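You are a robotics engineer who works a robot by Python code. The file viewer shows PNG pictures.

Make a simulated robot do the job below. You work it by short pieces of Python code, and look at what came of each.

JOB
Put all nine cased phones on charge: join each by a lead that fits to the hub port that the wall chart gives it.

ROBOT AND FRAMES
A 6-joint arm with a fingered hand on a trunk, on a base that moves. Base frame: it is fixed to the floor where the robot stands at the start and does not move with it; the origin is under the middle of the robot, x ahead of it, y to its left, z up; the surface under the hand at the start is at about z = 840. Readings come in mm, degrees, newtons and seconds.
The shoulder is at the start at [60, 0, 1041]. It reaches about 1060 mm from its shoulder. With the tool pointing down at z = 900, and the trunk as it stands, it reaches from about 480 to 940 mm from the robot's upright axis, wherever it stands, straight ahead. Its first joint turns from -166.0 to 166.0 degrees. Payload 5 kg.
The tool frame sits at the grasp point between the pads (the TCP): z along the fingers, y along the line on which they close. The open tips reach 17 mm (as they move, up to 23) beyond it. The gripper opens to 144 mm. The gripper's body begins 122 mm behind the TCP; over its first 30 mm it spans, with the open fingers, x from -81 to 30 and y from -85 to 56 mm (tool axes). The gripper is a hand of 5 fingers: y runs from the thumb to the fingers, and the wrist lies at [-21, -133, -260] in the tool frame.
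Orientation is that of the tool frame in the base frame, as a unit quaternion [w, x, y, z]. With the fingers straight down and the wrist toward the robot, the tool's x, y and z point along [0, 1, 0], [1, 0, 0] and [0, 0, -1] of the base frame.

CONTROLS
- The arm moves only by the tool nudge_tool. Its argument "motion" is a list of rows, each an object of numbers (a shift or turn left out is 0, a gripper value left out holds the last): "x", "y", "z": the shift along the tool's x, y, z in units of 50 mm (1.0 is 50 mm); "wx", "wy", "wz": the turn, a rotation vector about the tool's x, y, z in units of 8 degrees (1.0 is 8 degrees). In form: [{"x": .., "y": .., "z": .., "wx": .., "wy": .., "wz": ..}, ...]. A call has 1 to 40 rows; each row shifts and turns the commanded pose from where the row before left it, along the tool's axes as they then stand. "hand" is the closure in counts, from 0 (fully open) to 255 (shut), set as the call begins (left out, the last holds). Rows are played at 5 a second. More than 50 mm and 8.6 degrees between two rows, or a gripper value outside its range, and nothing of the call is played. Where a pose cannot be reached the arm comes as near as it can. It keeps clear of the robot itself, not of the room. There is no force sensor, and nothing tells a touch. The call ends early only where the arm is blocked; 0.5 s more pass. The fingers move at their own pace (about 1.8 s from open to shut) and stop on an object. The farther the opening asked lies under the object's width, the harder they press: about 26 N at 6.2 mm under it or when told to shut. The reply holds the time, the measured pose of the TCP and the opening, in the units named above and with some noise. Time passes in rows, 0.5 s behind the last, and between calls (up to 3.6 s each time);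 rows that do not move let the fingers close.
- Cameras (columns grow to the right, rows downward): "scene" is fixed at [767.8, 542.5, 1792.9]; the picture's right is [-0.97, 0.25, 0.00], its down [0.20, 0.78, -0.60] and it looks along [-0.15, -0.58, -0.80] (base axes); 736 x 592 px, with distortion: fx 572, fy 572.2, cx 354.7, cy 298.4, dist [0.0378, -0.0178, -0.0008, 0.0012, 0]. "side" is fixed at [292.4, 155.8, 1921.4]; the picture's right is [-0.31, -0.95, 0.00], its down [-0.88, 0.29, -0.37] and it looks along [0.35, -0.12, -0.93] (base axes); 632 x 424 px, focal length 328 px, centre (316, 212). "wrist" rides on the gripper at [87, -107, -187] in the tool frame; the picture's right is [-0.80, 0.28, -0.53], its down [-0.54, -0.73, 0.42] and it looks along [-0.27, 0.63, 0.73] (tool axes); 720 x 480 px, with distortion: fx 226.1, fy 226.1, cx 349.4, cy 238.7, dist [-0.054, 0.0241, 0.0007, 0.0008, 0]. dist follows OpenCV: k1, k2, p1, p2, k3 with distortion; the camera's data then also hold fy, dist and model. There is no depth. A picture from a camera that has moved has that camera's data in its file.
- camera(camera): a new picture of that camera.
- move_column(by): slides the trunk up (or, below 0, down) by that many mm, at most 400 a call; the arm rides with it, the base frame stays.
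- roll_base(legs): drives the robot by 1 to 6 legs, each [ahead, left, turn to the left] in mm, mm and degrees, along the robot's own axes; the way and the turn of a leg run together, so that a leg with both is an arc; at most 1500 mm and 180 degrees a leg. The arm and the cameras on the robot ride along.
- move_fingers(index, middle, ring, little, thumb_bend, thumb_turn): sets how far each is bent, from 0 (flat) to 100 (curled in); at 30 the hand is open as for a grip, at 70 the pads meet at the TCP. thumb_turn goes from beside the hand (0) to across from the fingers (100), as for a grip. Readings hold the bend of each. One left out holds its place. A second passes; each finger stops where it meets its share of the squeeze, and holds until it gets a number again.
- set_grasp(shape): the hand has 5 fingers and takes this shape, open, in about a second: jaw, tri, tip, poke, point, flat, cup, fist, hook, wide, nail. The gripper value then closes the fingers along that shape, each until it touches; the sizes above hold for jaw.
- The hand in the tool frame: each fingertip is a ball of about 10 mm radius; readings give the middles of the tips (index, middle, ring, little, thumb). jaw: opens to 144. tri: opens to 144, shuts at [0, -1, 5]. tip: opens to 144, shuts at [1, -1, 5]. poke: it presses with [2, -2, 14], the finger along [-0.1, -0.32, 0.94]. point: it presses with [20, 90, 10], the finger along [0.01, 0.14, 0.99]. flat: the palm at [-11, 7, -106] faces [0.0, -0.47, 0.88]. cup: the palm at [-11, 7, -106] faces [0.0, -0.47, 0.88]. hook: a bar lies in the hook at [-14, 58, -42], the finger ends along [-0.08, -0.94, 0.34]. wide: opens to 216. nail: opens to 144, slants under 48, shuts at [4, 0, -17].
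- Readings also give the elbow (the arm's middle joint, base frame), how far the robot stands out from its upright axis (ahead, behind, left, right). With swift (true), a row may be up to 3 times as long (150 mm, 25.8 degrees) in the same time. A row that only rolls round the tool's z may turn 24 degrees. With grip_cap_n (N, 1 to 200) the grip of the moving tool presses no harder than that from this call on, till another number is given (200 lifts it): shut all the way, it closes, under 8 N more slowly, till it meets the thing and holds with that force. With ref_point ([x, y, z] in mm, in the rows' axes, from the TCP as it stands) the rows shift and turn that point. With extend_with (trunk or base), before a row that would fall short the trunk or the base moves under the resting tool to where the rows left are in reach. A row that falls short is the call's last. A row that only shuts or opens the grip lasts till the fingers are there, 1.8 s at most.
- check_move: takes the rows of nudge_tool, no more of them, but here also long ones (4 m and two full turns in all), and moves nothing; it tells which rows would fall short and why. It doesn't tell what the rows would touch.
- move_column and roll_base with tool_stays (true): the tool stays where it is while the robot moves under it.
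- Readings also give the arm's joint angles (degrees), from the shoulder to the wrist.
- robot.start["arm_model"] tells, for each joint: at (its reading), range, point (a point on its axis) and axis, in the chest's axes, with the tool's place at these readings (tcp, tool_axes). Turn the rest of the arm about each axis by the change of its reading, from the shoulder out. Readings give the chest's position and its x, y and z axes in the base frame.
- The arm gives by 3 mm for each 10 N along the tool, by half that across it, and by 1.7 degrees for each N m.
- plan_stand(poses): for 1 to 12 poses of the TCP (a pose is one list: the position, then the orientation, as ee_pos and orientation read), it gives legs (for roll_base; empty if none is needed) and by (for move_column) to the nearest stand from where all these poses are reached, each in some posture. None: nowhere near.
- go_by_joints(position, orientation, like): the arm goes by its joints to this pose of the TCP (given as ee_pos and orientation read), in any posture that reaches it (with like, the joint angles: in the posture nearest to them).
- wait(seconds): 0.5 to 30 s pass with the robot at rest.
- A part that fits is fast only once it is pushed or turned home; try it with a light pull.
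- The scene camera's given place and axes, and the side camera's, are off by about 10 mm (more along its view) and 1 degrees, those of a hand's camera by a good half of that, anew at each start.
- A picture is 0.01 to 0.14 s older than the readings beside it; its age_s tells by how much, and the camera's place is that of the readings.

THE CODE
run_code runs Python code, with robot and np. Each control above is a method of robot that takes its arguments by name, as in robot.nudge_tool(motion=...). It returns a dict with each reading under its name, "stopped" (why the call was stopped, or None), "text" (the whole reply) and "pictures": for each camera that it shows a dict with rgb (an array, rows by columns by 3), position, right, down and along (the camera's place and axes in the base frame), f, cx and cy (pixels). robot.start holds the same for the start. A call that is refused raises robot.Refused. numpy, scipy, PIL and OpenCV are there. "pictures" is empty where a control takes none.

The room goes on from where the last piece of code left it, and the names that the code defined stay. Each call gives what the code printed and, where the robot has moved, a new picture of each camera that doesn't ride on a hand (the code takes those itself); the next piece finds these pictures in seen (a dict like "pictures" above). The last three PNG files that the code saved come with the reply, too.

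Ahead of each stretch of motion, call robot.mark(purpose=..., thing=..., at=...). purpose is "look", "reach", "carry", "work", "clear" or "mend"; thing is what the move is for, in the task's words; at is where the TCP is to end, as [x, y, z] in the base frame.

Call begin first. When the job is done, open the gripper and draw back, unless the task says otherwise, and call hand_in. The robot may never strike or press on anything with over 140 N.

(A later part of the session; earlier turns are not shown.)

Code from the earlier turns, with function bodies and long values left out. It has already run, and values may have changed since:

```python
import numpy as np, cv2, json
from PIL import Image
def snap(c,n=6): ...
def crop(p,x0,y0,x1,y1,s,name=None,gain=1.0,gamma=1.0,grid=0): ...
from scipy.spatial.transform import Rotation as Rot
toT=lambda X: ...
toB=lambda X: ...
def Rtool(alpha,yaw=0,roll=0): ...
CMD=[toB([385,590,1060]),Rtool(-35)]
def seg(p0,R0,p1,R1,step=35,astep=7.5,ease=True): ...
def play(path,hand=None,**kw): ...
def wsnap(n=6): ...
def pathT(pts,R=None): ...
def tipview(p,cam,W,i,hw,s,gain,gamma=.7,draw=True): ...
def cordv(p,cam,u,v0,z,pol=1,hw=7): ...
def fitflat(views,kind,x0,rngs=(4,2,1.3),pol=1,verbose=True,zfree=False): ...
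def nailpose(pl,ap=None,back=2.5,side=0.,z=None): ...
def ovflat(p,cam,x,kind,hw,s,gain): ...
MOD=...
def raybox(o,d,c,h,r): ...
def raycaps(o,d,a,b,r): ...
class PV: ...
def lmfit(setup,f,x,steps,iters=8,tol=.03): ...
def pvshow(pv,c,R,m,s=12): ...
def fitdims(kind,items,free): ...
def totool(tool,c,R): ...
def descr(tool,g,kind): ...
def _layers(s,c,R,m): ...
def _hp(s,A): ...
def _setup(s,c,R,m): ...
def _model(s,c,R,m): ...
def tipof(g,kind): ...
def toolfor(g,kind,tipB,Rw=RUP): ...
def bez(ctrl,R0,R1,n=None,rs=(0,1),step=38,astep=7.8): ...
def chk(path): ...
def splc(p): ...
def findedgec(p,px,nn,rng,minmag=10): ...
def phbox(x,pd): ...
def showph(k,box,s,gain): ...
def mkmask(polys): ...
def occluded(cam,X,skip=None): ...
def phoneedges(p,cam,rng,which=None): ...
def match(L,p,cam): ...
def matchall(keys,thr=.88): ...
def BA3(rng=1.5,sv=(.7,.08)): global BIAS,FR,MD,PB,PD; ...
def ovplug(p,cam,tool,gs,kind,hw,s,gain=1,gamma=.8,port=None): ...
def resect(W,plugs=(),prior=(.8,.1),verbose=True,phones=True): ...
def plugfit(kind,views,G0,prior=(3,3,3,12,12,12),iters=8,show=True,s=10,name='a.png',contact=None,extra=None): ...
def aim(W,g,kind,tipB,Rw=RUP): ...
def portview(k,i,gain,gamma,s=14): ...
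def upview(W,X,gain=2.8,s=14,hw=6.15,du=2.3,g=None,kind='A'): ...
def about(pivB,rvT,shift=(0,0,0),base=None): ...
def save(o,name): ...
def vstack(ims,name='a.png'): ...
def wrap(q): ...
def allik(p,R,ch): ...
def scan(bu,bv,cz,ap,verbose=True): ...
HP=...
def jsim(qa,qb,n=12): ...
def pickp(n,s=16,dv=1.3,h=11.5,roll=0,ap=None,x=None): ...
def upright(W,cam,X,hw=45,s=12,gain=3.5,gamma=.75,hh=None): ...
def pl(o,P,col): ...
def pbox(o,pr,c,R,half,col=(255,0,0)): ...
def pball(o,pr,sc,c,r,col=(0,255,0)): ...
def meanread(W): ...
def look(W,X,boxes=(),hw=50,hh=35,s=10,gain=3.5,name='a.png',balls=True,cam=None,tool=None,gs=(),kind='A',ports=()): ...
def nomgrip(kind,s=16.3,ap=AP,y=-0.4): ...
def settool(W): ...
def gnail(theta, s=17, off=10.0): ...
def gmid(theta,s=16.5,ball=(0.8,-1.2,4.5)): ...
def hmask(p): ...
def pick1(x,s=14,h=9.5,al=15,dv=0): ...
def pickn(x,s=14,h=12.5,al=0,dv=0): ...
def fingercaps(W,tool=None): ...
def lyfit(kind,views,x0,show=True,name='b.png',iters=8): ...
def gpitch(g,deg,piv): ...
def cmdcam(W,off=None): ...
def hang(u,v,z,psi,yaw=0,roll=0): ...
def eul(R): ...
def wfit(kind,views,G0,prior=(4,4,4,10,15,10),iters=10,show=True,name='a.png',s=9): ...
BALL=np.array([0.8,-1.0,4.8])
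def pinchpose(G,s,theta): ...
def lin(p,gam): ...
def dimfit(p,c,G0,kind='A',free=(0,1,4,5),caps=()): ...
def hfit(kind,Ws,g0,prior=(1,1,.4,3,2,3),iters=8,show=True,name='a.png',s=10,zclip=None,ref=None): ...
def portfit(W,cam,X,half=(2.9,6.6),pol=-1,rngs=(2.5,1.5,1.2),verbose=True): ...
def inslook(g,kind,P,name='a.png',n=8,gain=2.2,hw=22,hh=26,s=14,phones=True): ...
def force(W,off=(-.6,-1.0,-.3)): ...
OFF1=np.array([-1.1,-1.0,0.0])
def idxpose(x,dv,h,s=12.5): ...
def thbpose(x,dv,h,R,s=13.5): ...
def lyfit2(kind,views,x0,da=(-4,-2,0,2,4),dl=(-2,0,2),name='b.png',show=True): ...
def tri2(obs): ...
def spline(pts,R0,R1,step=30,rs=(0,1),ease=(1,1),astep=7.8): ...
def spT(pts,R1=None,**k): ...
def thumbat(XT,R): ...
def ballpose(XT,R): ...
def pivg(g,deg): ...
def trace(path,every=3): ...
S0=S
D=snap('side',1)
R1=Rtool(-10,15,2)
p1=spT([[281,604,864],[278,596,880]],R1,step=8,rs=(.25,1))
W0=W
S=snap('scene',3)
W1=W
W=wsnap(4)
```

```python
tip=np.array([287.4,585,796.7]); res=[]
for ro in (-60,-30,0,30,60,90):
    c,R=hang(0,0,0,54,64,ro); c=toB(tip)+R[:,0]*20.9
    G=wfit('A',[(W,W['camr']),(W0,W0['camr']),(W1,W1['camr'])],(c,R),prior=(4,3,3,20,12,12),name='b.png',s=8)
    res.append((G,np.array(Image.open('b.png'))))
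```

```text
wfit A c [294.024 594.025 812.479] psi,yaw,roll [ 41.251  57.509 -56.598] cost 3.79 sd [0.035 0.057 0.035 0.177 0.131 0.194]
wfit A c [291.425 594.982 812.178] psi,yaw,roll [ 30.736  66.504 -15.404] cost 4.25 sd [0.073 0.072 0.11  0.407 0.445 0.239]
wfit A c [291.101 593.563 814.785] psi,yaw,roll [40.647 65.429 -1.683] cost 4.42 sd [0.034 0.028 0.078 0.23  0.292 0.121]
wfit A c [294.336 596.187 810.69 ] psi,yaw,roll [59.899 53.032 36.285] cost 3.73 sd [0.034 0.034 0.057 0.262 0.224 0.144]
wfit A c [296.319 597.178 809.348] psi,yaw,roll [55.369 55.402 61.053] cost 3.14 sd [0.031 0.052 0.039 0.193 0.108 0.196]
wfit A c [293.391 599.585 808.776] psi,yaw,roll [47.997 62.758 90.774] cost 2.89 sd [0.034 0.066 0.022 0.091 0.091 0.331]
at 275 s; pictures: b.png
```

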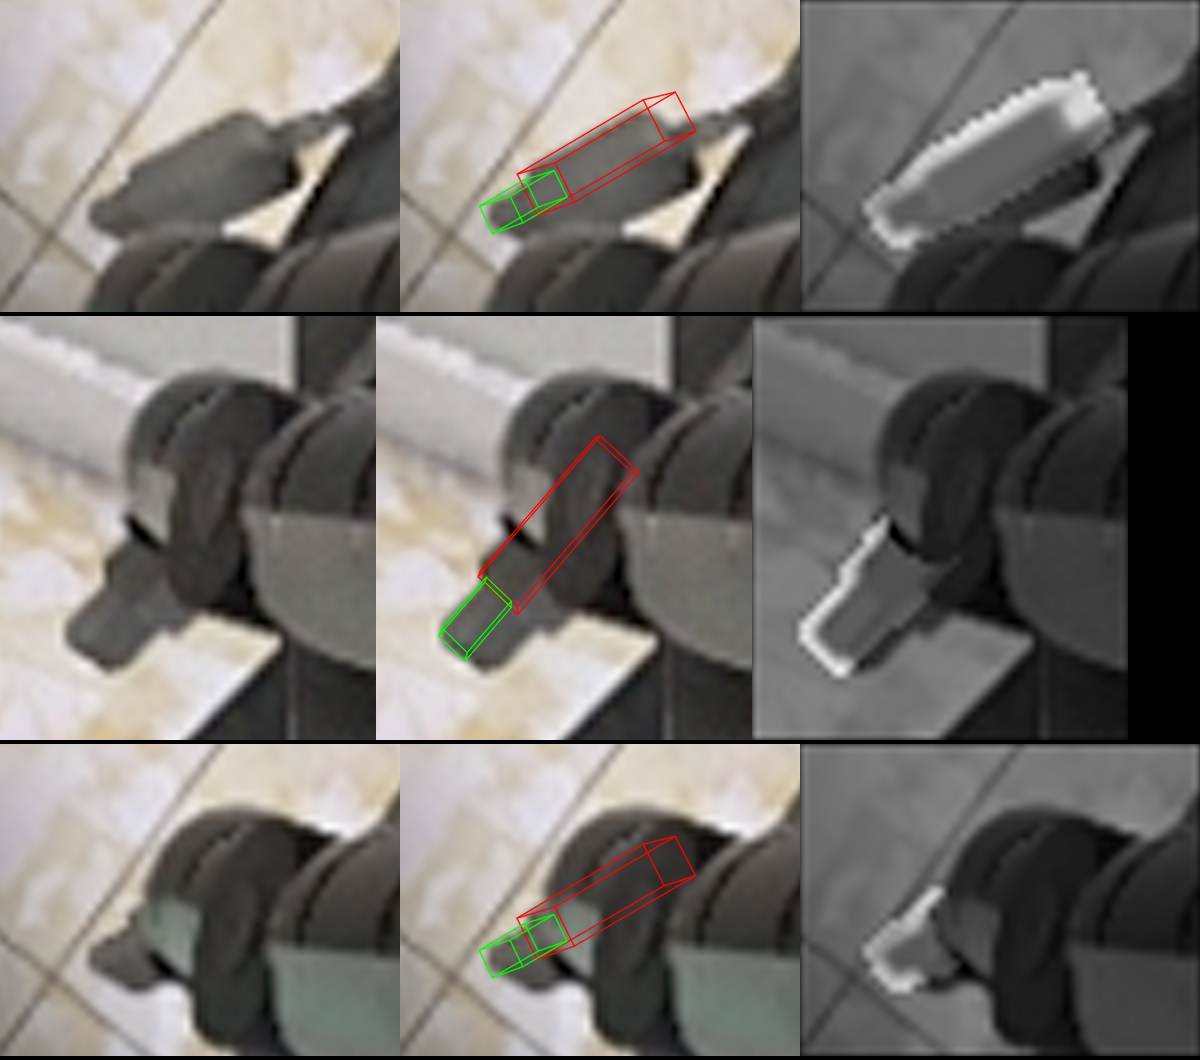

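```python
from scipy import ndimage as ndi
from scipy.optimize import least_squares
def plugpts(kind,G):
    m=MOD[kind]; c,R=G; S_=np.array([[a,b,d] for a in(-1,1) for b in(-1,1) for d in(-1,1)],float)
    def rb(h,r,ends=True):
        P=[]
        for s in S_:
            for a in np.radians([0,30,60,90]):
                P.append([s[0]*(h[0]-(.3*r if ends else 0)),s[1]*(h[1]-r+r*np.cos(a)),s[2]*(h[2]-r+r*np.sin(a))])
        return np.array(P)
    body=rb(m[:3],m[3]); met=rb([m[4]/2,m[5],m[6]],min(m[7],m[6]),False)-[m[0]+m[4]/2,0,0]
    a=np.arange(8)*np.pi/4; rel=np.vstack([np.c_[np.full(8,x),m[8]*np.cos(a),m[8]*np.sin(a)] for x in (m[0],m[0]+m[9])])
    return [c+P@R.T for P in (body,met,rel)]
def sdist(kind,G,cam,Q):
    D=[]
    for P in plugpts(kind,G):
        uv=cam.proj(P); h=uv[cv2.convexHull(uv.astype(np.float32),returnPoints=False).ravel()]
        a=h; e=np.roll(h,-1,0)-h; L=(e*e).sum(1)+1e-12; d=Q[:,None]-a[None]; t=np.clip((d*e).sum(2)/L,0,1)
        dist=np.linalg.norm(d-t[...,None]*e,axis=2).min(1); cr=e[None,:,0]*d[...,1]-e[None,:,1]*d[...,0]
        ins=(cr>=-1e-9).all(1)|(cr<=1e-9).all(1); D.append(np.where(ins,-dist,dist))
    return np.min(D,0)
def contourpts(Wp,box,level,k=4):
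    x0,y0,x1,y1=box; g=crop(Wp,x0,y0,x1,y1,k).astype(np.float32).mean(2)
    cs_,_=cv2.findContours((g<level).astype(np.uint8),cv2.RETR_LIST,cv2.CHAIN_APPROX_NONE)
    P=np.vstack([c[:,0] for c in cs_]).astype(float); ok=(P[:,0]>1)&(P[:,1]>1)&(P[:,0]<g.shape[1]-2)&(P[:,1]<g.shape[0]-2)
    return ((P[ok]+.5)/k-.5+[x0,y0])[::2]
def silfit(kind,obs,G0,prior=(6,6,6,60,30,30),bias=-.12):
    c0,R0=G0; G=lambda x:(c0+R0@x[:3],R0@Rot.from_rotvec(np.radians(x[3:])).as_matrix())
    f=lambda x:np.concatenate([(sdist(kind,G(x),c,Q)-bias)/.3/np.sqrt(2) for c,Q in obs]+[x/np.array(prior)])
    s=least_squares(f,np.zeros(6),loss='soft_l1',diff_step=None,x_scale=[1,1,1,5,5,5],jac='3-point'); g=G(s.x)
    print('silfit c',toT(g[0]),'psi,yaw,roll',eul(g[1]),'cost %.1f/%d'%(s.cost,len(s.fun))); return g,s.cost
print(W['f32'][312,340].mean(),W['f32'][300,335].mean(),W0['f32'][330,332].mean(),W0['f32'][330,320].mean())
Q=contourpts(W,(322,298,356,324),85); Q=Q[~((Q[:,0]>329.5)&(Q[:,0]<344.5)&(Q[:,1]>318.3))&~((Q[:,0]>=344.5)&(Q[:,1]>319.5))&~((Q[:,0]>352)&(Q[:,1]>313.5))&(Q[:,0]<354)]
Q0=contourpts(W0,(322,319,343,340),85); Q0=Q0[(Q0[:,0]<341)&(Q0[:,1]>320.5)]
Q1=contourpts(W1,(322,311,337,325),85); Q1=Q1[(Q1[:,0]<335.5)&(Q1[:,1]>312)]
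obs=[(W['camr'],Q),(W0['camr'],Q0),(W1['camr'],Q1)]; res=[]
for ro in (-60,-30,0,30,60,90):
    c,R=hang(0,0,0,54,64,ro); c=toB(tip)+R[:,0]*20.9
    res.append(silfit('A',obs,(c,R)))
res.sort(key=lambda a:a[1])
def drawsil(Wp,cam,box,Gs,Q=None,kind='A',s=14,gain=2.5):
    x0,y0,x1,y1=box; o=crop(Wp,*box,s,gain=gain,gamma=.7); f=lambda uv:(uv-[x0,y0]+.5)*s-.5
    if Q is not None:
        for q in f(Q): cv2.circle(o,tuple(int(a) for a in q),1,(0,0,255),-1)
    m=MOD[kind]
    for G,col in zip(Gs,[(255,0,0),(0,200,0),(255,0,255)]):
        pr=lambda X:f(cam.proj(np.atleast_2d(X))); pbox(o,pr,G[0],G[1],m[:3],col); pbox(o,pr,G[0]-G[1][:,0]*(m[0]+m[4]/2),G[1],np.array([m[4]/2,m[5],m[6]]),col)
    return o
alt=[r_ for r_ in res if abs(eul(r_[0][1])[2]-eul(res[0][0][1])[2])>15][:1]
Gs=[res[0][0]]+[a[0] for a in alt]
save(np.hstack([drawsil(W,W['camr'],(318,296,368,340),Gs,Q),drawsil(W0,W0['camr'],(318,296,368,340),Gs,Q0)]),'b.png')
```

```text
32.75 74.333336 24.0 71.666664
silfit c [295.974 596.404 809.48 ] psi,yaw,roll [ 50.231  38.195 -13.137] cost 5.6/28
silfit c [295.119 594.851 810.893] psi,yaw,roll [47.655 41.759 -2.596] cost 5.6/28
silfit c [294.81  592.57  812.423] psi,yaw,roll [50.913 50.674  8.95 ] cost 5.4/28
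silfit c [295.111 592.562 811.953] psi,yaw,roll [60.368 47.905 56.306] cost 5.3/28
silfit c [295.925 592.78  812.382] psi,yaw,roll [62.257 52.862 59.731] cost 6.1/28
silfit c [297.444 589.578 811.153] psi,yaw,roll [38.445 47.961 98.47 ] cost 5.2/28
at 275 s; pictures: b.png
```

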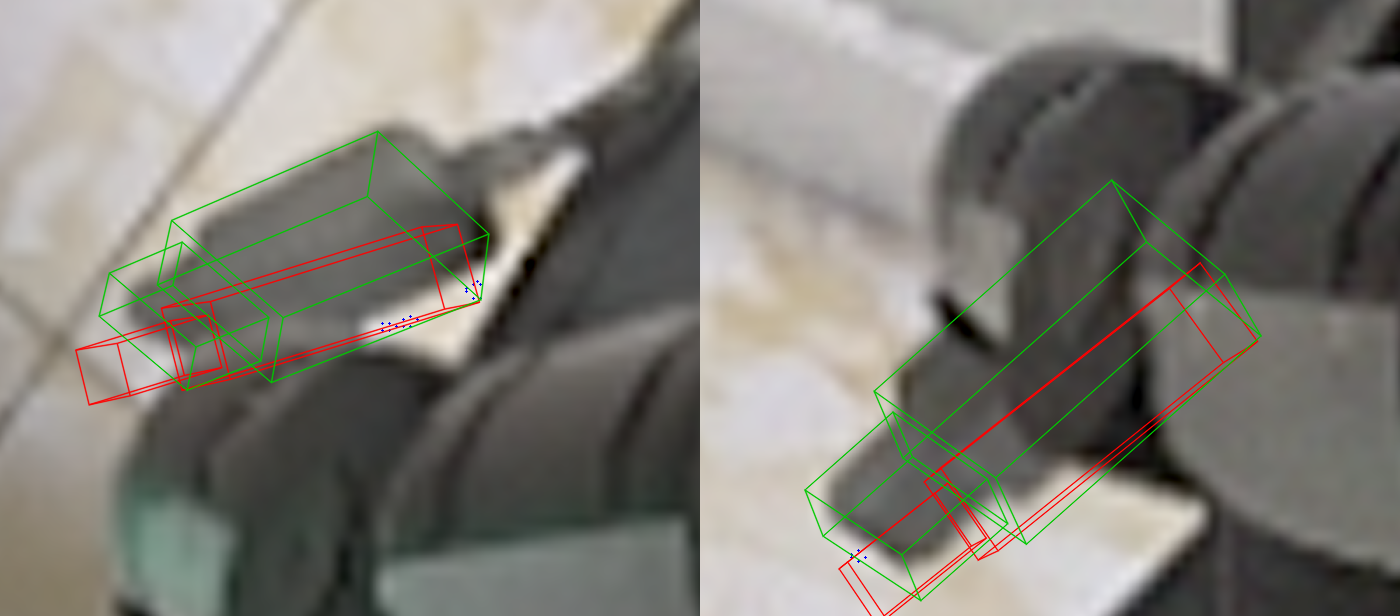

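```python
lv=50
Q=contourpts(W,(322,298,356,324),lv+1); Q=Q[~((Q[:,0]>329.5)&(Q[:,0]<344.5)&(Q[:,1]>318.0))&~((Q[:,0]>=344.5)&(Q[:,1]>319.3))&~((Q[:,0]>352.8)&(Q[:,1]>311))&(Q[:,0]<354)]
Q0=contourpts(W0,(322,319,343,340),lv-3); Q0=Q0[(Q0[:,0]<341)&(Q0[:,1]>320.5)]
Q1=contourpts(W1,(322,311,337,325),lv+1); Q1=Q1[(Q1[:,0]<335.5)&(Q1[:,1]>312)]
obs=[(W['camr'],Q),(W0['camr'],Q0),(W1['camr'],Q1)]; res=[]
for ro in (-60,-30,0,30,60,90):
    c,R=hang(0,0,0,54,64,ro); c=toB(tip)+R[:,0]*20.9
    res.append(silfit('A',obs,(c,R)))
res.sort(key=lambda a:a[1])
alt=[r_ for r_ in res if abs(eul(r_[0][1])[2]-eul(res[0][0][1])[2])>15][:1]
Gs=[res[0][0]]+[a[0] for a in alt]
save(np.hstack([drawsil(W,W['camr'],(318,296,368,340),Gs,Q),drawsil(W0,W0['camr'],(318,296,368,340),Gs,Q0)]),'b.png')
```

```text
silfit c [293.061 591.095 816.737] psi,yaw,roll [ 34.947  53.57  -52.148] cost 458.8/295
silfit c [293.113 591.182 816.626] psi,yaw,roll [ 34.835  53.674 -51.876] cost 458.9/295
silfit c [293.844 591.454 814.932] psi,yaw,roll [24.009 59.411  4.661] cost 559.0/295
silfit c [293.281 591.06  816.115] psi,yaw,roll [38.631 54.899 65.761] cost 506.7/295
silfit c [293.326 591.128 816.044] psi,yaw,roll [38.365 54.851 65.7  ] cost 506.7/295
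silfit c [293.285 591.16  815.92 ] psi,yaw,roll [37.645 54.987 66.126] cost 506.6/295
at 275 s; pictures: b.png
```

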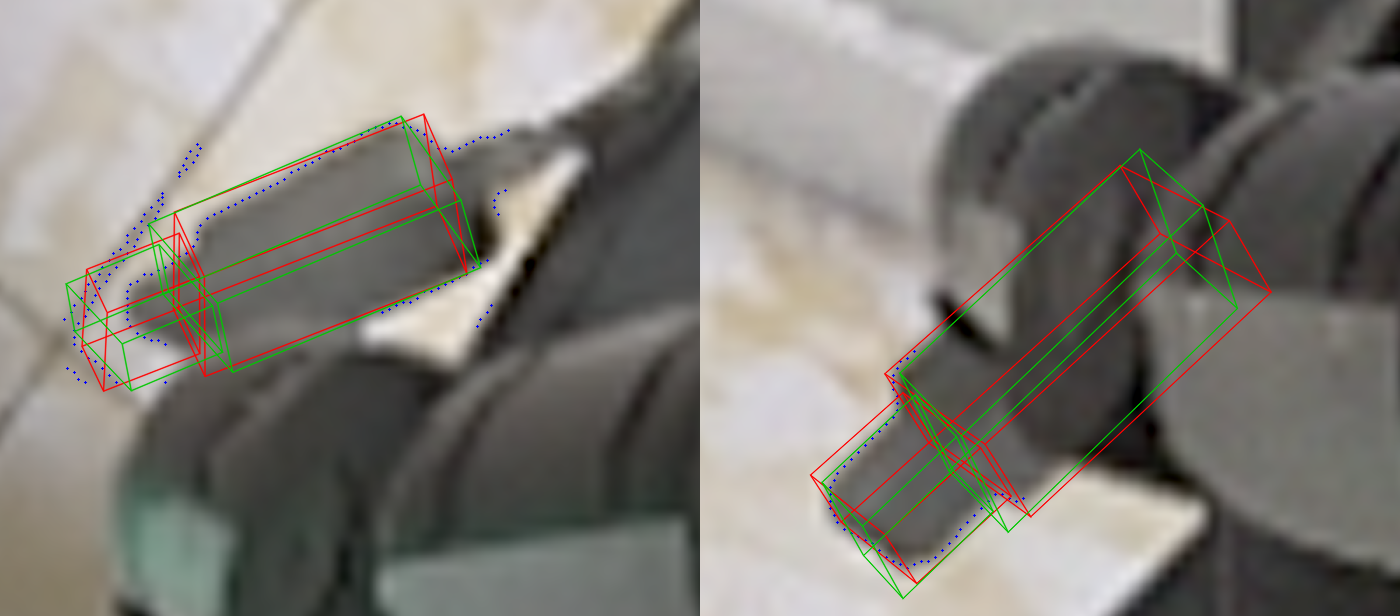

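```python
def contourpts(Wp,box,level,core,k=4):
    x0,y0,x1,y1=box; g=cv2.warpAffine(Wp['f32'].mean(2),np.array([[k,0,(-x0+.5)*k-.5],[0,k,(-y0+.5)*k-.5]],float),((x1-x0)*k,(y1-y0)*k),flags=cv2.INTER_CUBIC)
    cs_,_=cv2.findContours((g<level).astype(np.uint8),cv2.RETR_LIST,cv2.CHAIN_APPROX_NONE); dt=ndi.distance_transform_edt(g>core)
    P=np.vstack([c[:,0] for c in cs_]); ok=(P[:,0]>1)&(P[:,1]>1)&(P[:,0]<g.shape[1]-2)&(P[:,1]<g.shape[0]-2)&(dt[P[:,1],P[:,0]]<1.0*k)
    return ((P[ok]+.5)/k-.5+[x0,y0])[::2]
lv=48
Q=contourpts(W,(322,298,356,324),lv,37); Q=Q[~((Q[:,0]>329.5)&(Q[:,0]<344.5)&(Q[:,1]>318.0))&~((Q[:,0]>=344.5)&(Q[:,1]>316.5)&(Q[:,0]+Q[:,1]>666.5))&~((Q[:,0]>353.3)&(Q[:,1]>311))&(Q[:,0]<354)]
Q0=contourpts(W0,(322,319,343,340),lv-2,35); Q0=Q0[(Q0[:,0]<341)&(Q0[:,1]>320.5)]
Q1=contourpts(W1,(322,311,337,325),lv,37); Q1=Q1[(Q1[:,0]<335.5)&(Q1[:,1]>312)]
obs=[(W['camr'],Q),(W0['camr'],Q0),(W1['camr'],Q1)]; res=[]
for ro in (-60,-30,0,30,60,90):
    c,R=hang(0,0,0,54,64,ro); c=toB(tip)+R[:,0]*20.9
    res.append(silfit('A',obs,(c,R)))
res.sort(key=lambda a:a[1])
alt=[r_ for r_ in res if abs(eul(r_[0][1])[2]-eul(res[0][0][1])[2])>15][:1]
Gs=[res[0][0]]+[a[0] for a in alt]
save(np.vstack([np.hstack([drawsil(W,W['camr'],(318,296,368,340),[G],Q,gain=4),drawsil(W0,W0['camr'],(318,296,368,340),[G],Q0,gain=4)]) for G in Gs]),'b.png')
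```

```text
silfit c [296.271 597.207 809.481] psi,yaw,roll [ 35.168  56.705 -51.219] cost 237.7/201
silfit c [296.272 597.21  809.478] psi,yaw,roll [ 35.161  56.708 -51.209] cost 237.8/201
silfit c [296.122 596.474 810.079] psi,yaw,roll [56.976 54.748 62.982] cost 152.4/201
silfit c [296.122 596.473 810.08 ] psi,yaw,roll [56.975 54.747 62.986] cost 152.1/201
silfit c [296.123 596.475 810.078] psi,yaw,roll [56.971 54.747 62.993] cost 152.0/201
silfit c [296.122 596.474 810.079] psi,yaw,roll [56.971 54.747 62.999] cost 152.2/201
at 275 s; pictures: b.png
```

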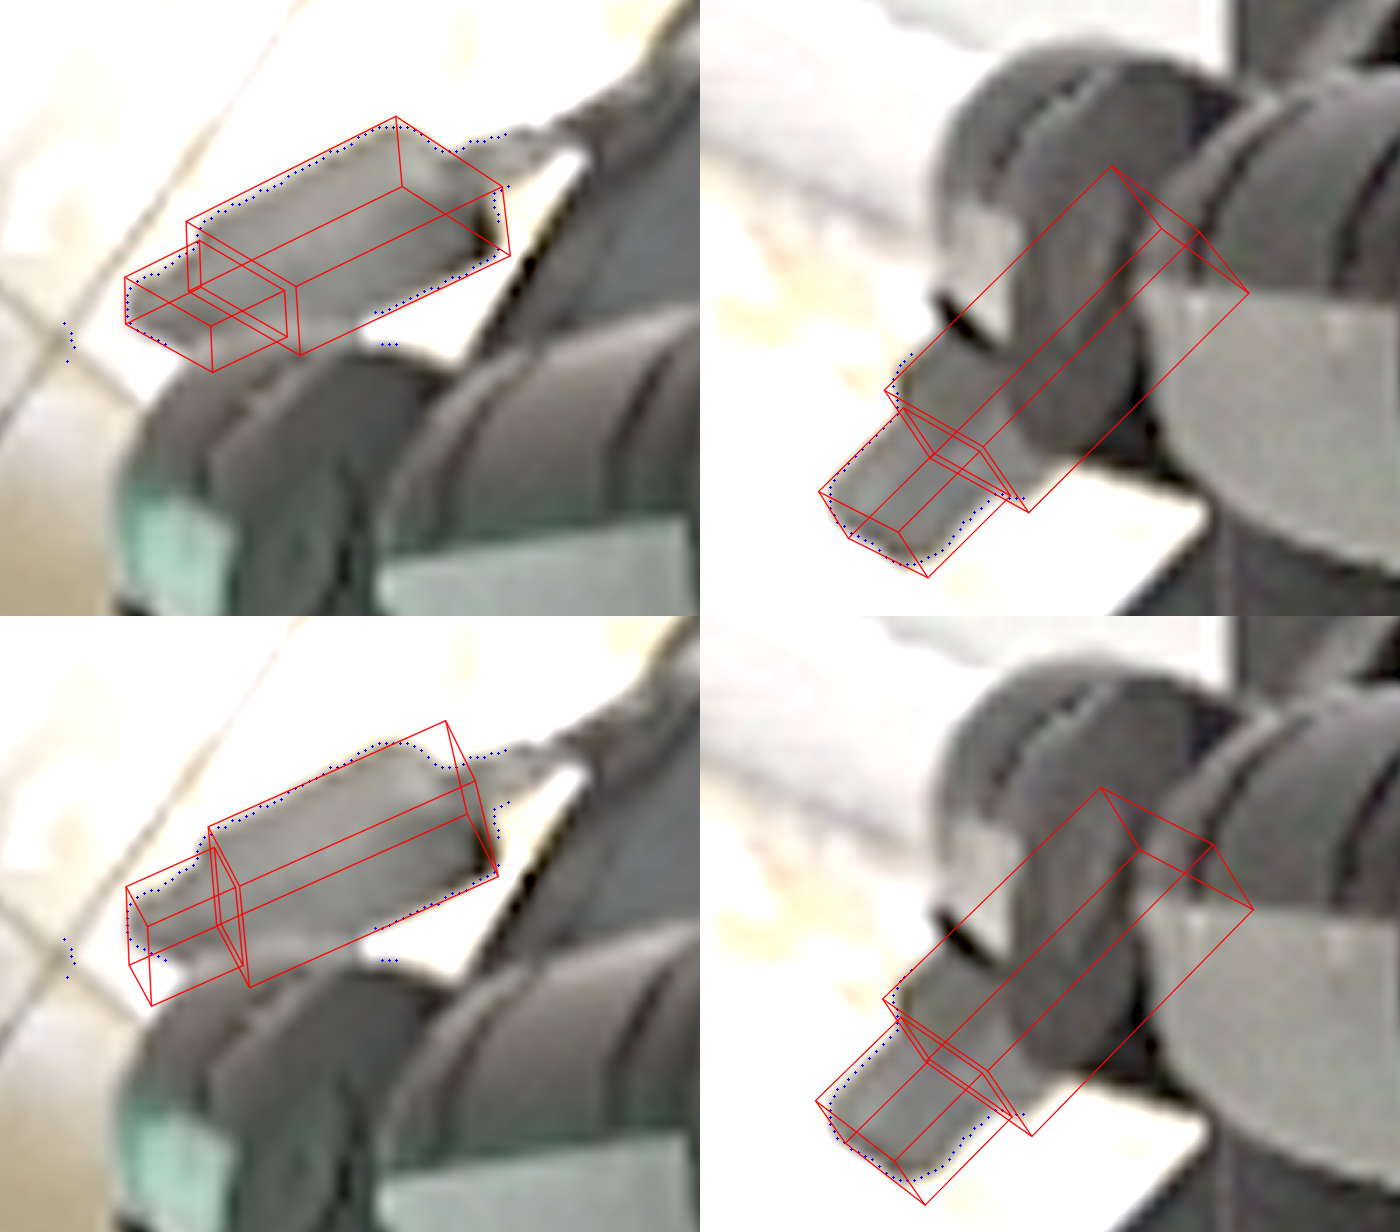

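```python
G=res[0][0]
def edgeov(Wp,box,s=8,gain=3):
    o=crop(Wp,*box,s,gain=gain,gamma=.7); f=lambda X:(Wp['camr'].proj(toB(np.array(X,float)))-[box[0],box[1]]+.5)*s-.5
    for z,col in ((841,(255,0,0)),(816,(0,255,0))): pl(o,f([[308,v,z] for v in range(500,653,8)]),col)
    pl(o,f([[u,652,841] for u in range(308,400,8)]),(255,0,0)); return o
save(np.hstack([edgeov(W0,(320,260,410,380)),edgeov(W,(300,260,410,380))]),'a.png')
print(np.array(HP).round().tolist())
Pp=toT(G[0]+G[1][:,0]*3.5+G[1][:,1]*2.8); print(Pp)
R1=Rtool(30,8,-12); pt_=ballpose(Pp,R1); y=R1[:,1]; print('mis',G[1].T@y,'theta',np.degrees(np.arccos(-G[1][:,0]@R1[:,2])))
pre=pt_-R1[:,2]*28
p1=spline([CMD[0],toB([272,600,865]),pre],CMD[1],R1,step=12)
p2=seg(pre,R1,pt_,R1,step=10)
trace(p1+p2,2); print(toT(pre),toT(pt_))
```

```text
[[0.0, 0.0, 10.0], [34.0, 91.0, 0.0], [-82.0, 90.0, -30.0], [-82.0, -60.0, -150.0], [34.0, -94.0, -100.0], [87.0, -107.0, -187.0], [110.0, -120.0, -200.0], [-21.0, -133.0, -260.0], [0.0, -94.0, 0.0], [34.0, 60.0, -100.0], [-82.0, 58.0, -100.0]]
[294.978 597.059 814.372]
mis [ 0.214 -0.329 -0.92 ] theta 53.49116906339044
   0 [276. 597. 877.] [  -0.   21.  119. -110.  -57.   85.] e 0.0 s 0.36 step 4
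   2 [272. 599. 867.] [  -5.   15.  127. -111.  -41.   76.] e 0.0 s 0.27 step 9
   4 [274. 602. 855.] [ -14.   10.  135. -104.  -19.   56.] e 0.0 s 0.12 step 12
   6 [278. 603. 845.] [-20.  10. 139. -33.  -7. -20.] e 0.0 s 0.05 step 50
   8 [282. 602. 838.] [-21.  12. 140.  -6. -10. -46.] e 0.0 s 0.07 step 1
   10 [291. 600. 823.] [-20.  15. 139.  -8. -12. -44.] e 0.0 s 0.09 step 1
   11 [294. 600. 819.] [-19.  16. 139.  -8. -13. -43.] e 0.0 s 0.09 step 1
[279.554 602.772 842.34 ] [294.12  599.728 818.621]
at 275 s; pictures: a.png
```

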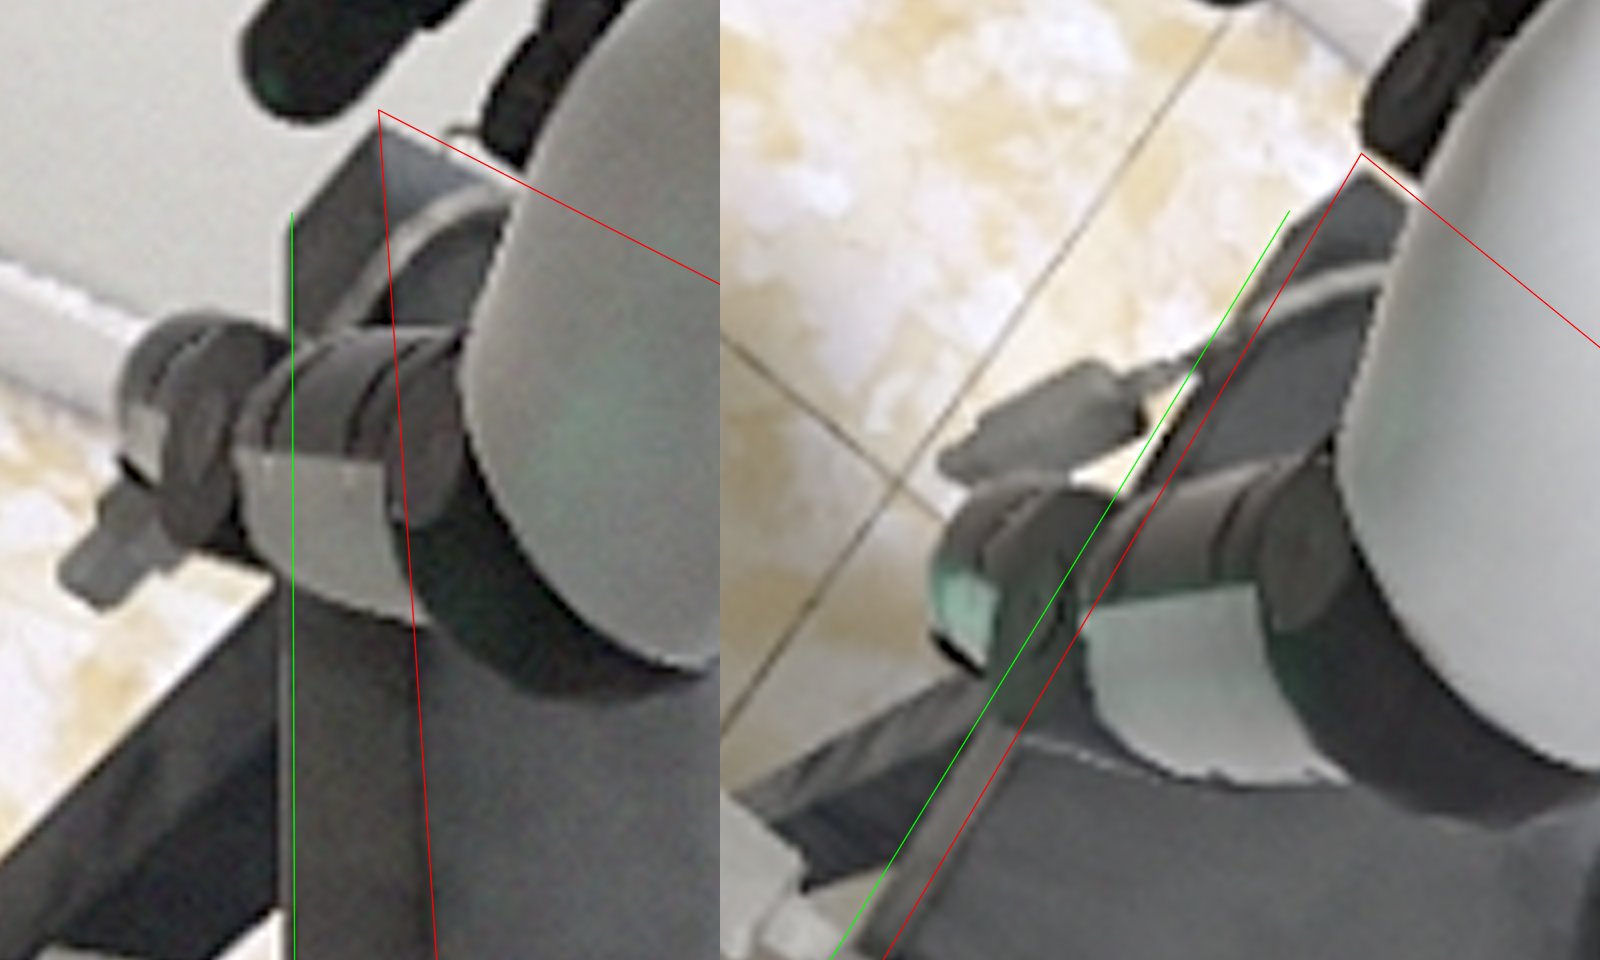

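```python
for al,yw,ro in [(26,10,-8),(24,12,-5),(24,14,-3),(20,12,-6)]:
    R1=Rtool(al,yw,ro); pt_=ballpose(Pp,R1); y=R1[:,1]; print(al,yw,ro,'mis',G[1].T@y,'theta %.0f'%np.degrees(np.arccos(-G[1][:,0]@R1[:,2])),'thumb',toT(pt_+toB(OFF1)+R1@[0,-21,4]))
    pre=pt_-R1[:,2]*28
    p1=spline([CMD[0],toB([274,600,865]),pre],CMD[1],R1,step=12); p2=seg(pre,R1,pt_,R1,step=10)
    trace(p1+p2,4)
```

```text
26 10 -8 mis [ 0.263 -0.269 -0.926] theta 51 thumb [298.754 577.765 818.215]
   0 [277. 597. 877.] [   0.   21.  119. -109.  -58.   85.] e 0.0 s 0.36 step 3
   4 [276. 601. 856.] [ -10.   11.  134. -100.  -25.   54.] e 0.0 s 0.15 step 12
   8 [284. 600. 839.] [-16.  12. 140. -48. -14.  -4.] e 0.0 s 0.08 step 2
   11 [294. 599. 819.] [-15.  16. 139. -41. -17. -11.] e 0.0 s 0.10 step 1
24 12 -5 mis [ 0.295 -0.215 -0.931] theta 51 thumb [299.498 577.745 817.167]
   0 [277. 597. 877.] [   0.   21.  119. -109.  -57.   84.] e 0.0 s 0.36 step 4
   4 [278. 600. 852.] [-10.  11. 136. -88. -25.  41.] e 0.0 s 0.15 step 17
   8 [289. 599. 832.] [-12.  14. 139. -57. -21.   5.] e 0.0 s 0.12 step 3
   10 [295. 599. 819.] [-11.  16. 138. -53. -22.   1.] e 0.0 s 0.13 step 2
24 14 -3 mis [ 0.311 -0.169 -0.935] theta 52 thumb [300.19  577.831 816.473]
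   0 [277. 597. 877.] [   0.   21.  119. -109.  -58.   84.] e 0.0 s 0.36 step 4
   4 [279. 599. 852.] [ -8.  12. 137. -85. -28.  37.] e 0.0 s 0.17 step 17
   8 [289. 598. 832.] [-10.  14. 140. -59. -25.   6.] e 0.0 s 0.14 step 2
   10 [295. 599. 819.] [ -9.  17. 139. -55. -27.   3.] e 0.0 s 0.15 step 1
20 12 -6 mis [ 0.28  -0.223 -0.934] theta 47 thumb [299.559 577.807 817.482]
   0 [276. 597. 876.] [  -0.   21.  120. -109.  -57.   84.] e 0.0 s 0.36 step 4
   4 [282. 600. 849.] [-10.  12. 135. -91. -22.  43.] e 0.0 s 0.13 step 14
   8 [293. 599. 824.] [-11.  16. 136. -74. -21.  23.] e 0.0 s 0.12 step 3
   9 [295. 599. 819.] [-10.  17. 135. -72. -21.  21.] e 0.0 s 0.12 step 2
at 275 s; pictures: none, as the robot has not moved
```

```python
R1=Rtool(24,10,-6); Pp=toT(G[0]+G[1][:,0]*3.5+G[1][:,1]*3.3); pt_=ballpose(Pp,R1); pre=pt_-R1[:,2]*30
p1=spline([CMD[0],toB([274,600,866]),pre],CMD[1],R1,step=12,astep=6)
robot.mark(purpose='mend',thing='lead 1 hub plug',at=pt_.tolist())
W2=W
r=play(p1+[p1[-1]],hand=208,grip_cap_n=26)
W=wsnap(4); settool(W); print(toT(W['tool'][0]-CMD[0]))
save(np.hstack([crop(W,310,270,390,350,10,gain=3,gamma=.7,grid=10),drawsil(W,W['camr'],(310,270,390,350),[G],s=10,gain=3)]),'b.png')
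```

```text
t 277.7 T [281.986 598.906 845.   ] alpha 24.5 y [-0.171  0.979 -0.108] w 24.5 stop None q [-14.1, 10.6, 0.0, 139.5, -61.3, -16.4, 10.8] chest [48.3, 204.2, 1101.1]
   n 10 cmd [281.702 599.839 846.451] meas-cmd [ 0.284 -0.934 -1.451] rot [-0.248  0.188 -0.145] tips [0.0, 22.9, 6.2] [0.4, -23.7, 4.7]
[-1.025 -1.49  -1.615]
at 278 s; pictures: scene, side, b.png
```

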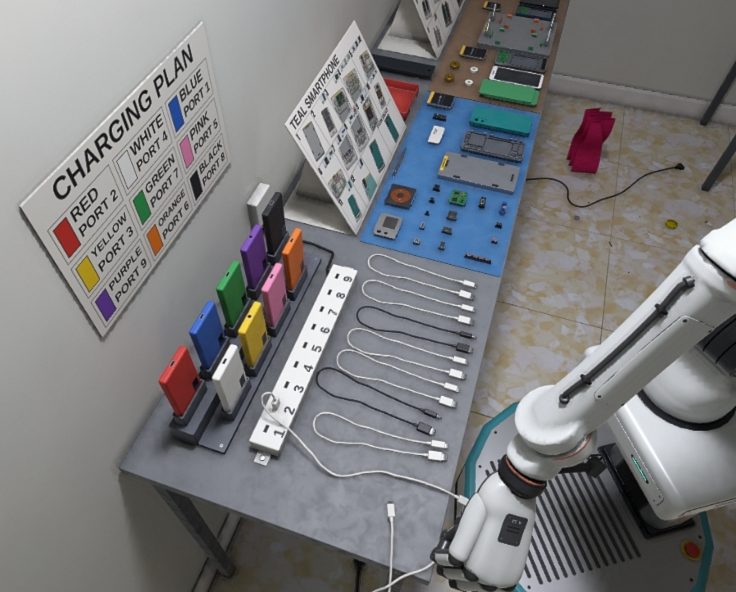

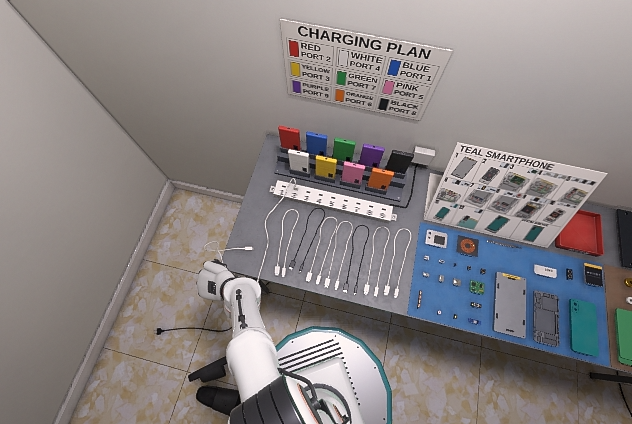

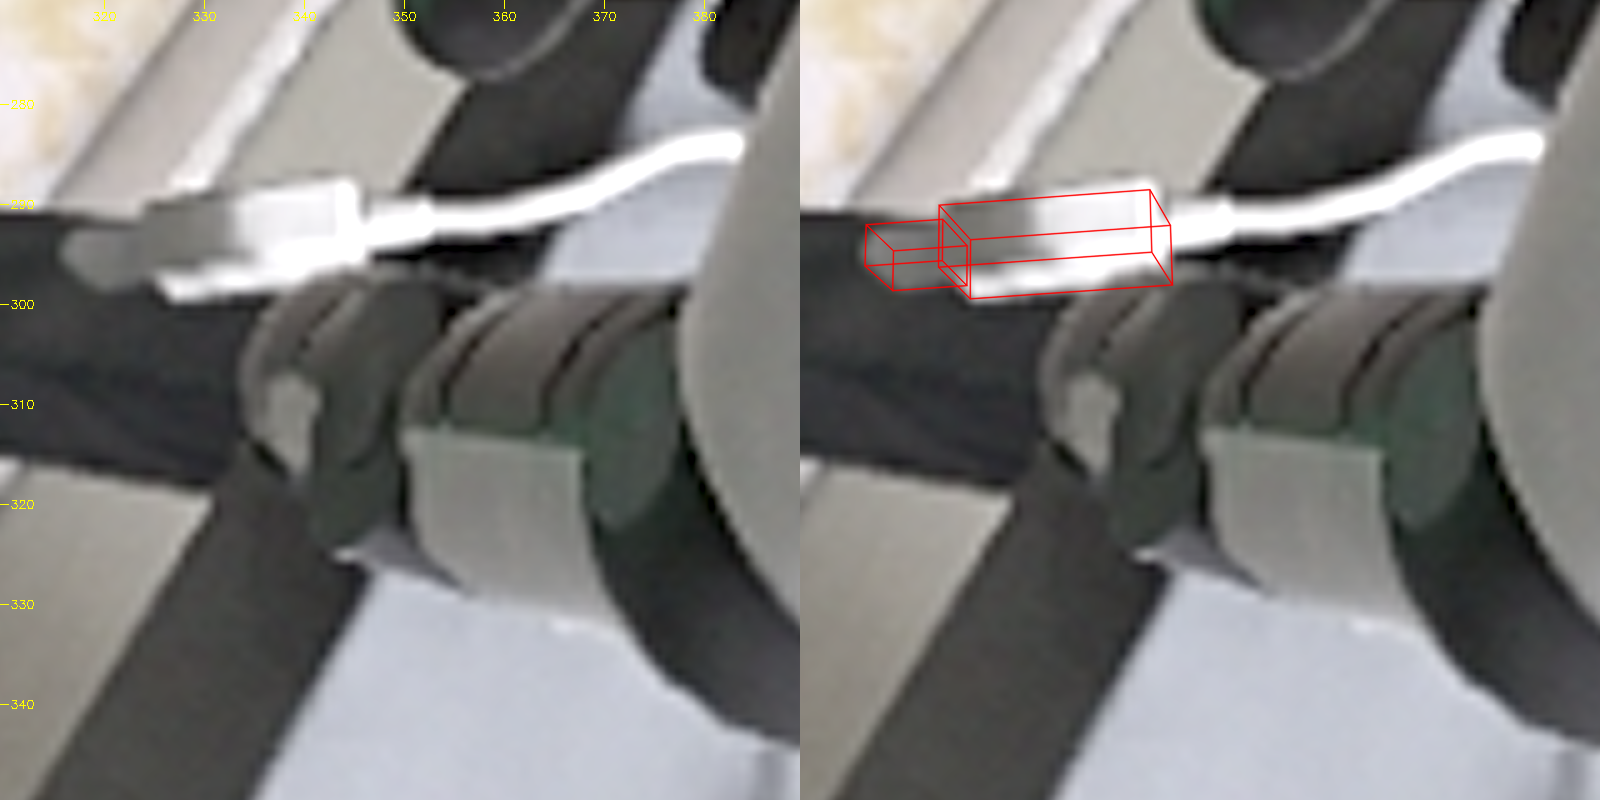

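```python
off=W['tool'][0]-CMD[0]
Pp=G[0]+G[1][:,0]*3.2+G[1][:,1]*3.0+toB([-.3,.5,0]); pt_=Pp-R1@BALL-off; print(toT(Pp))
r=play(seg(CMD[0],CMD[1],pt_,R1,step=9),hand=216,grip_cap_n=26)
Wa=wsnap(1); settool(Wa); print(toT(Wa['tool'][0]-CMD[0]))
save(np.hstack([crop(Wa,310,260,390,340,10,gain=3,gamma=.7,grid=10),drawsil(Wa,Wa['camr'],(310,260,390,340),[G],s=10,gain=3)]),'b.png')
```

```text
[294.423 597.356 814.218]
t 279.2 T [293.004 599.362 819.2  ] alpha 24.3 y [-0.168  0.98  -0.104] w 20.3 stop None q [-12.6, 16.0, 0.0, 137.9, -51.4, -19.1, 0.8] chest [48.1, 204.5, 1101.1]
   n 5 cmd [293.987 600.097 820.413] meas-cmd [-0.983 -0.736 -1.213] rot [-0.034  0.382 -0.331] tips [1.7, 21.1, 6.5] [3.4, -21.6, 3.8]
[-1.22  -0.777 -1.063]
at 279 s; pictures: scene, side, b.png
```

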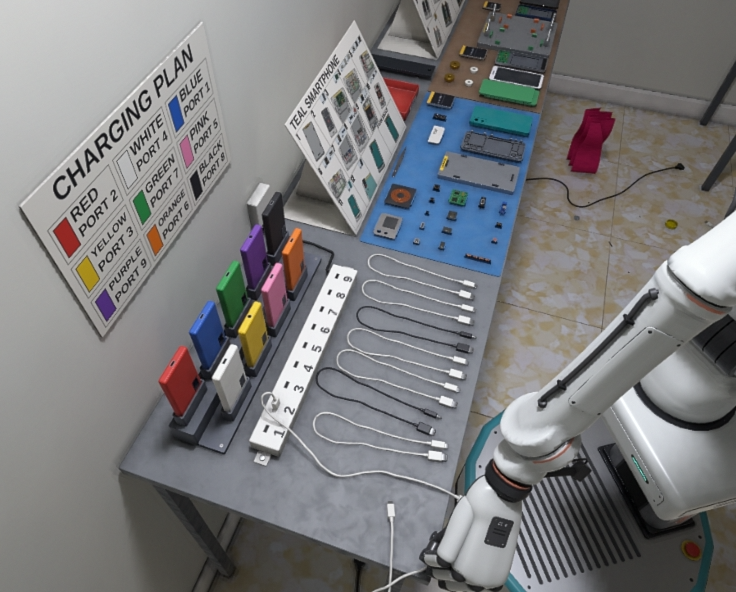

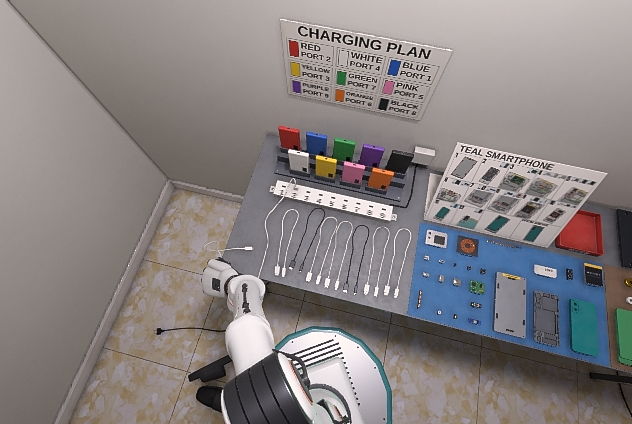

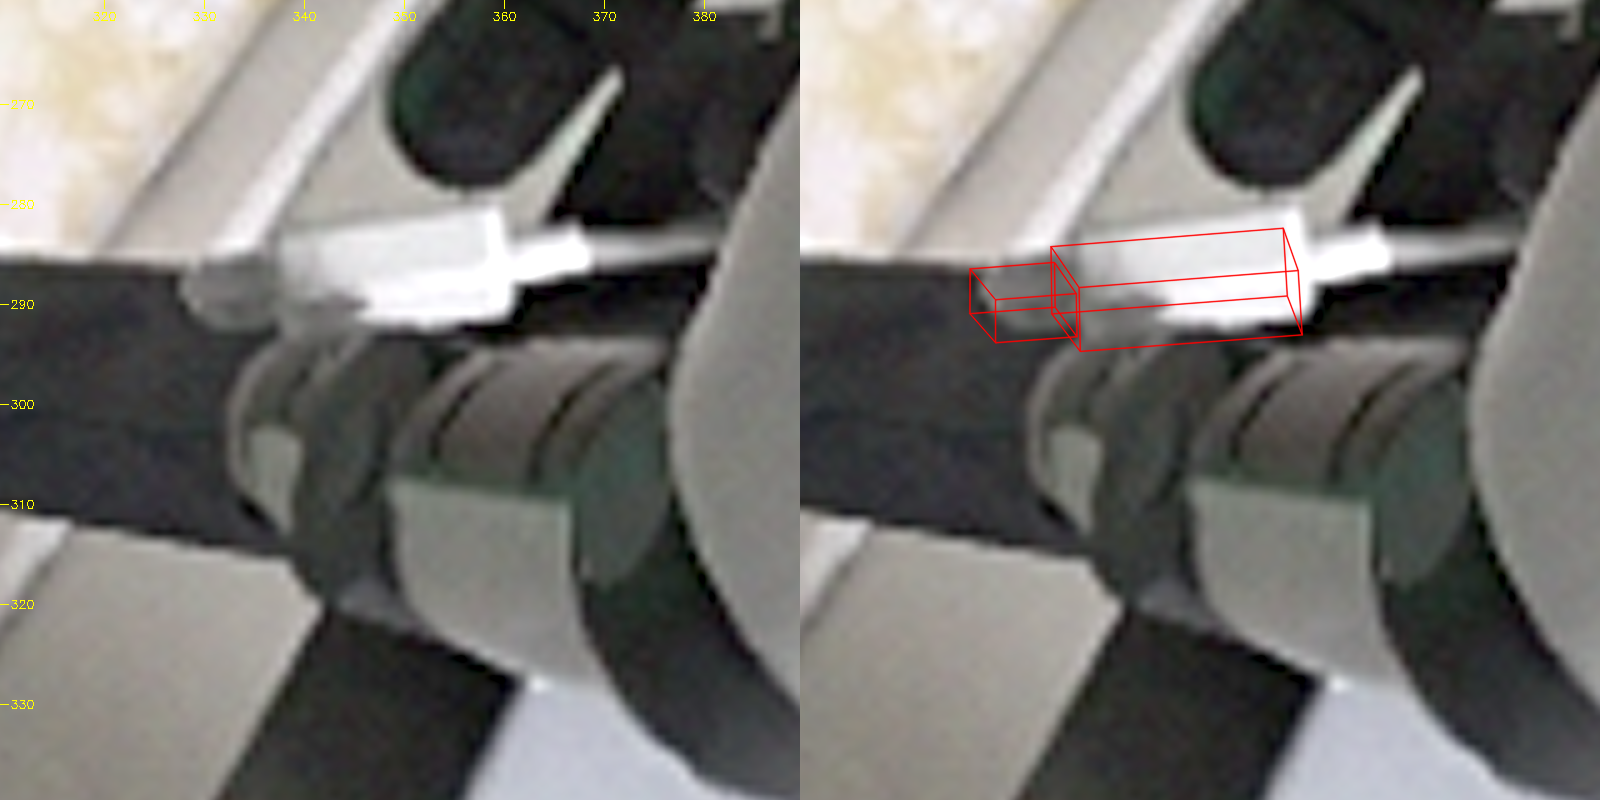

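```python
r=play([tuple(CMD)]*2,hand=255,grip_cap_n=12)
W=wsnap(4); settool(W)
Rg=np.array([[-1,0,0],[0,0,-1.],[0,-1,0]]).T
g0=totool(W['tool'],*G); print(g0)
gA=hfit('A',[W],g0,prior=(3,3,3,15,15,12),name='b.png'); print(gA[0],gA[1].round(2).tolist(),'theta %.0f'%np.degrees(np.arccos(-gA[1][2,0])))
save(crop(W,310,255,400,335,10,gain=2.5,gamma=.7,grid=10),'a.png')
```

```text
t 280.7 T [293.933 600.32  820.4  ] alpha 24.5 y [-0.171  0.98  -0.104] w 7.0 stop None q [-12.5, 16.1, 0.0, 137.8, -51.5, -19.4, 0.8] chest [48.4, 204.3, 1101.1]
   n 2 cmd [293.987 600.097 820.413] meas-cmd [-0.055  0.222 -0.013] rot [ 0.001  0.168 -0.09 ] tips [2.0, 11.9, 5.0] [3.1, -13.5, 3.5]
(array([ 3.024, -2.304,  9.305]), array([[-0.707,  0.591, -0.388],
       [ 0.291, -0.256, -0.922],
       [-0.644, -0.765,  0.009]]))
hfit d [-2.267  0.525  0.372  8.387 -1.592  3.905] cost 1.27 tip [18.983 -8.535 24.842] balls [  9.4  -4.  -13. ] [3.5 8.  8.7]
[ 4.793 -3.442 10.367] [[-0.68, 0.58, -0.45], [0.24, -0.41, -0.88], [-0.69, -0.71, 0.14]] theta 46
at 281 s; pictures: scene, side, b.png, a.png
```

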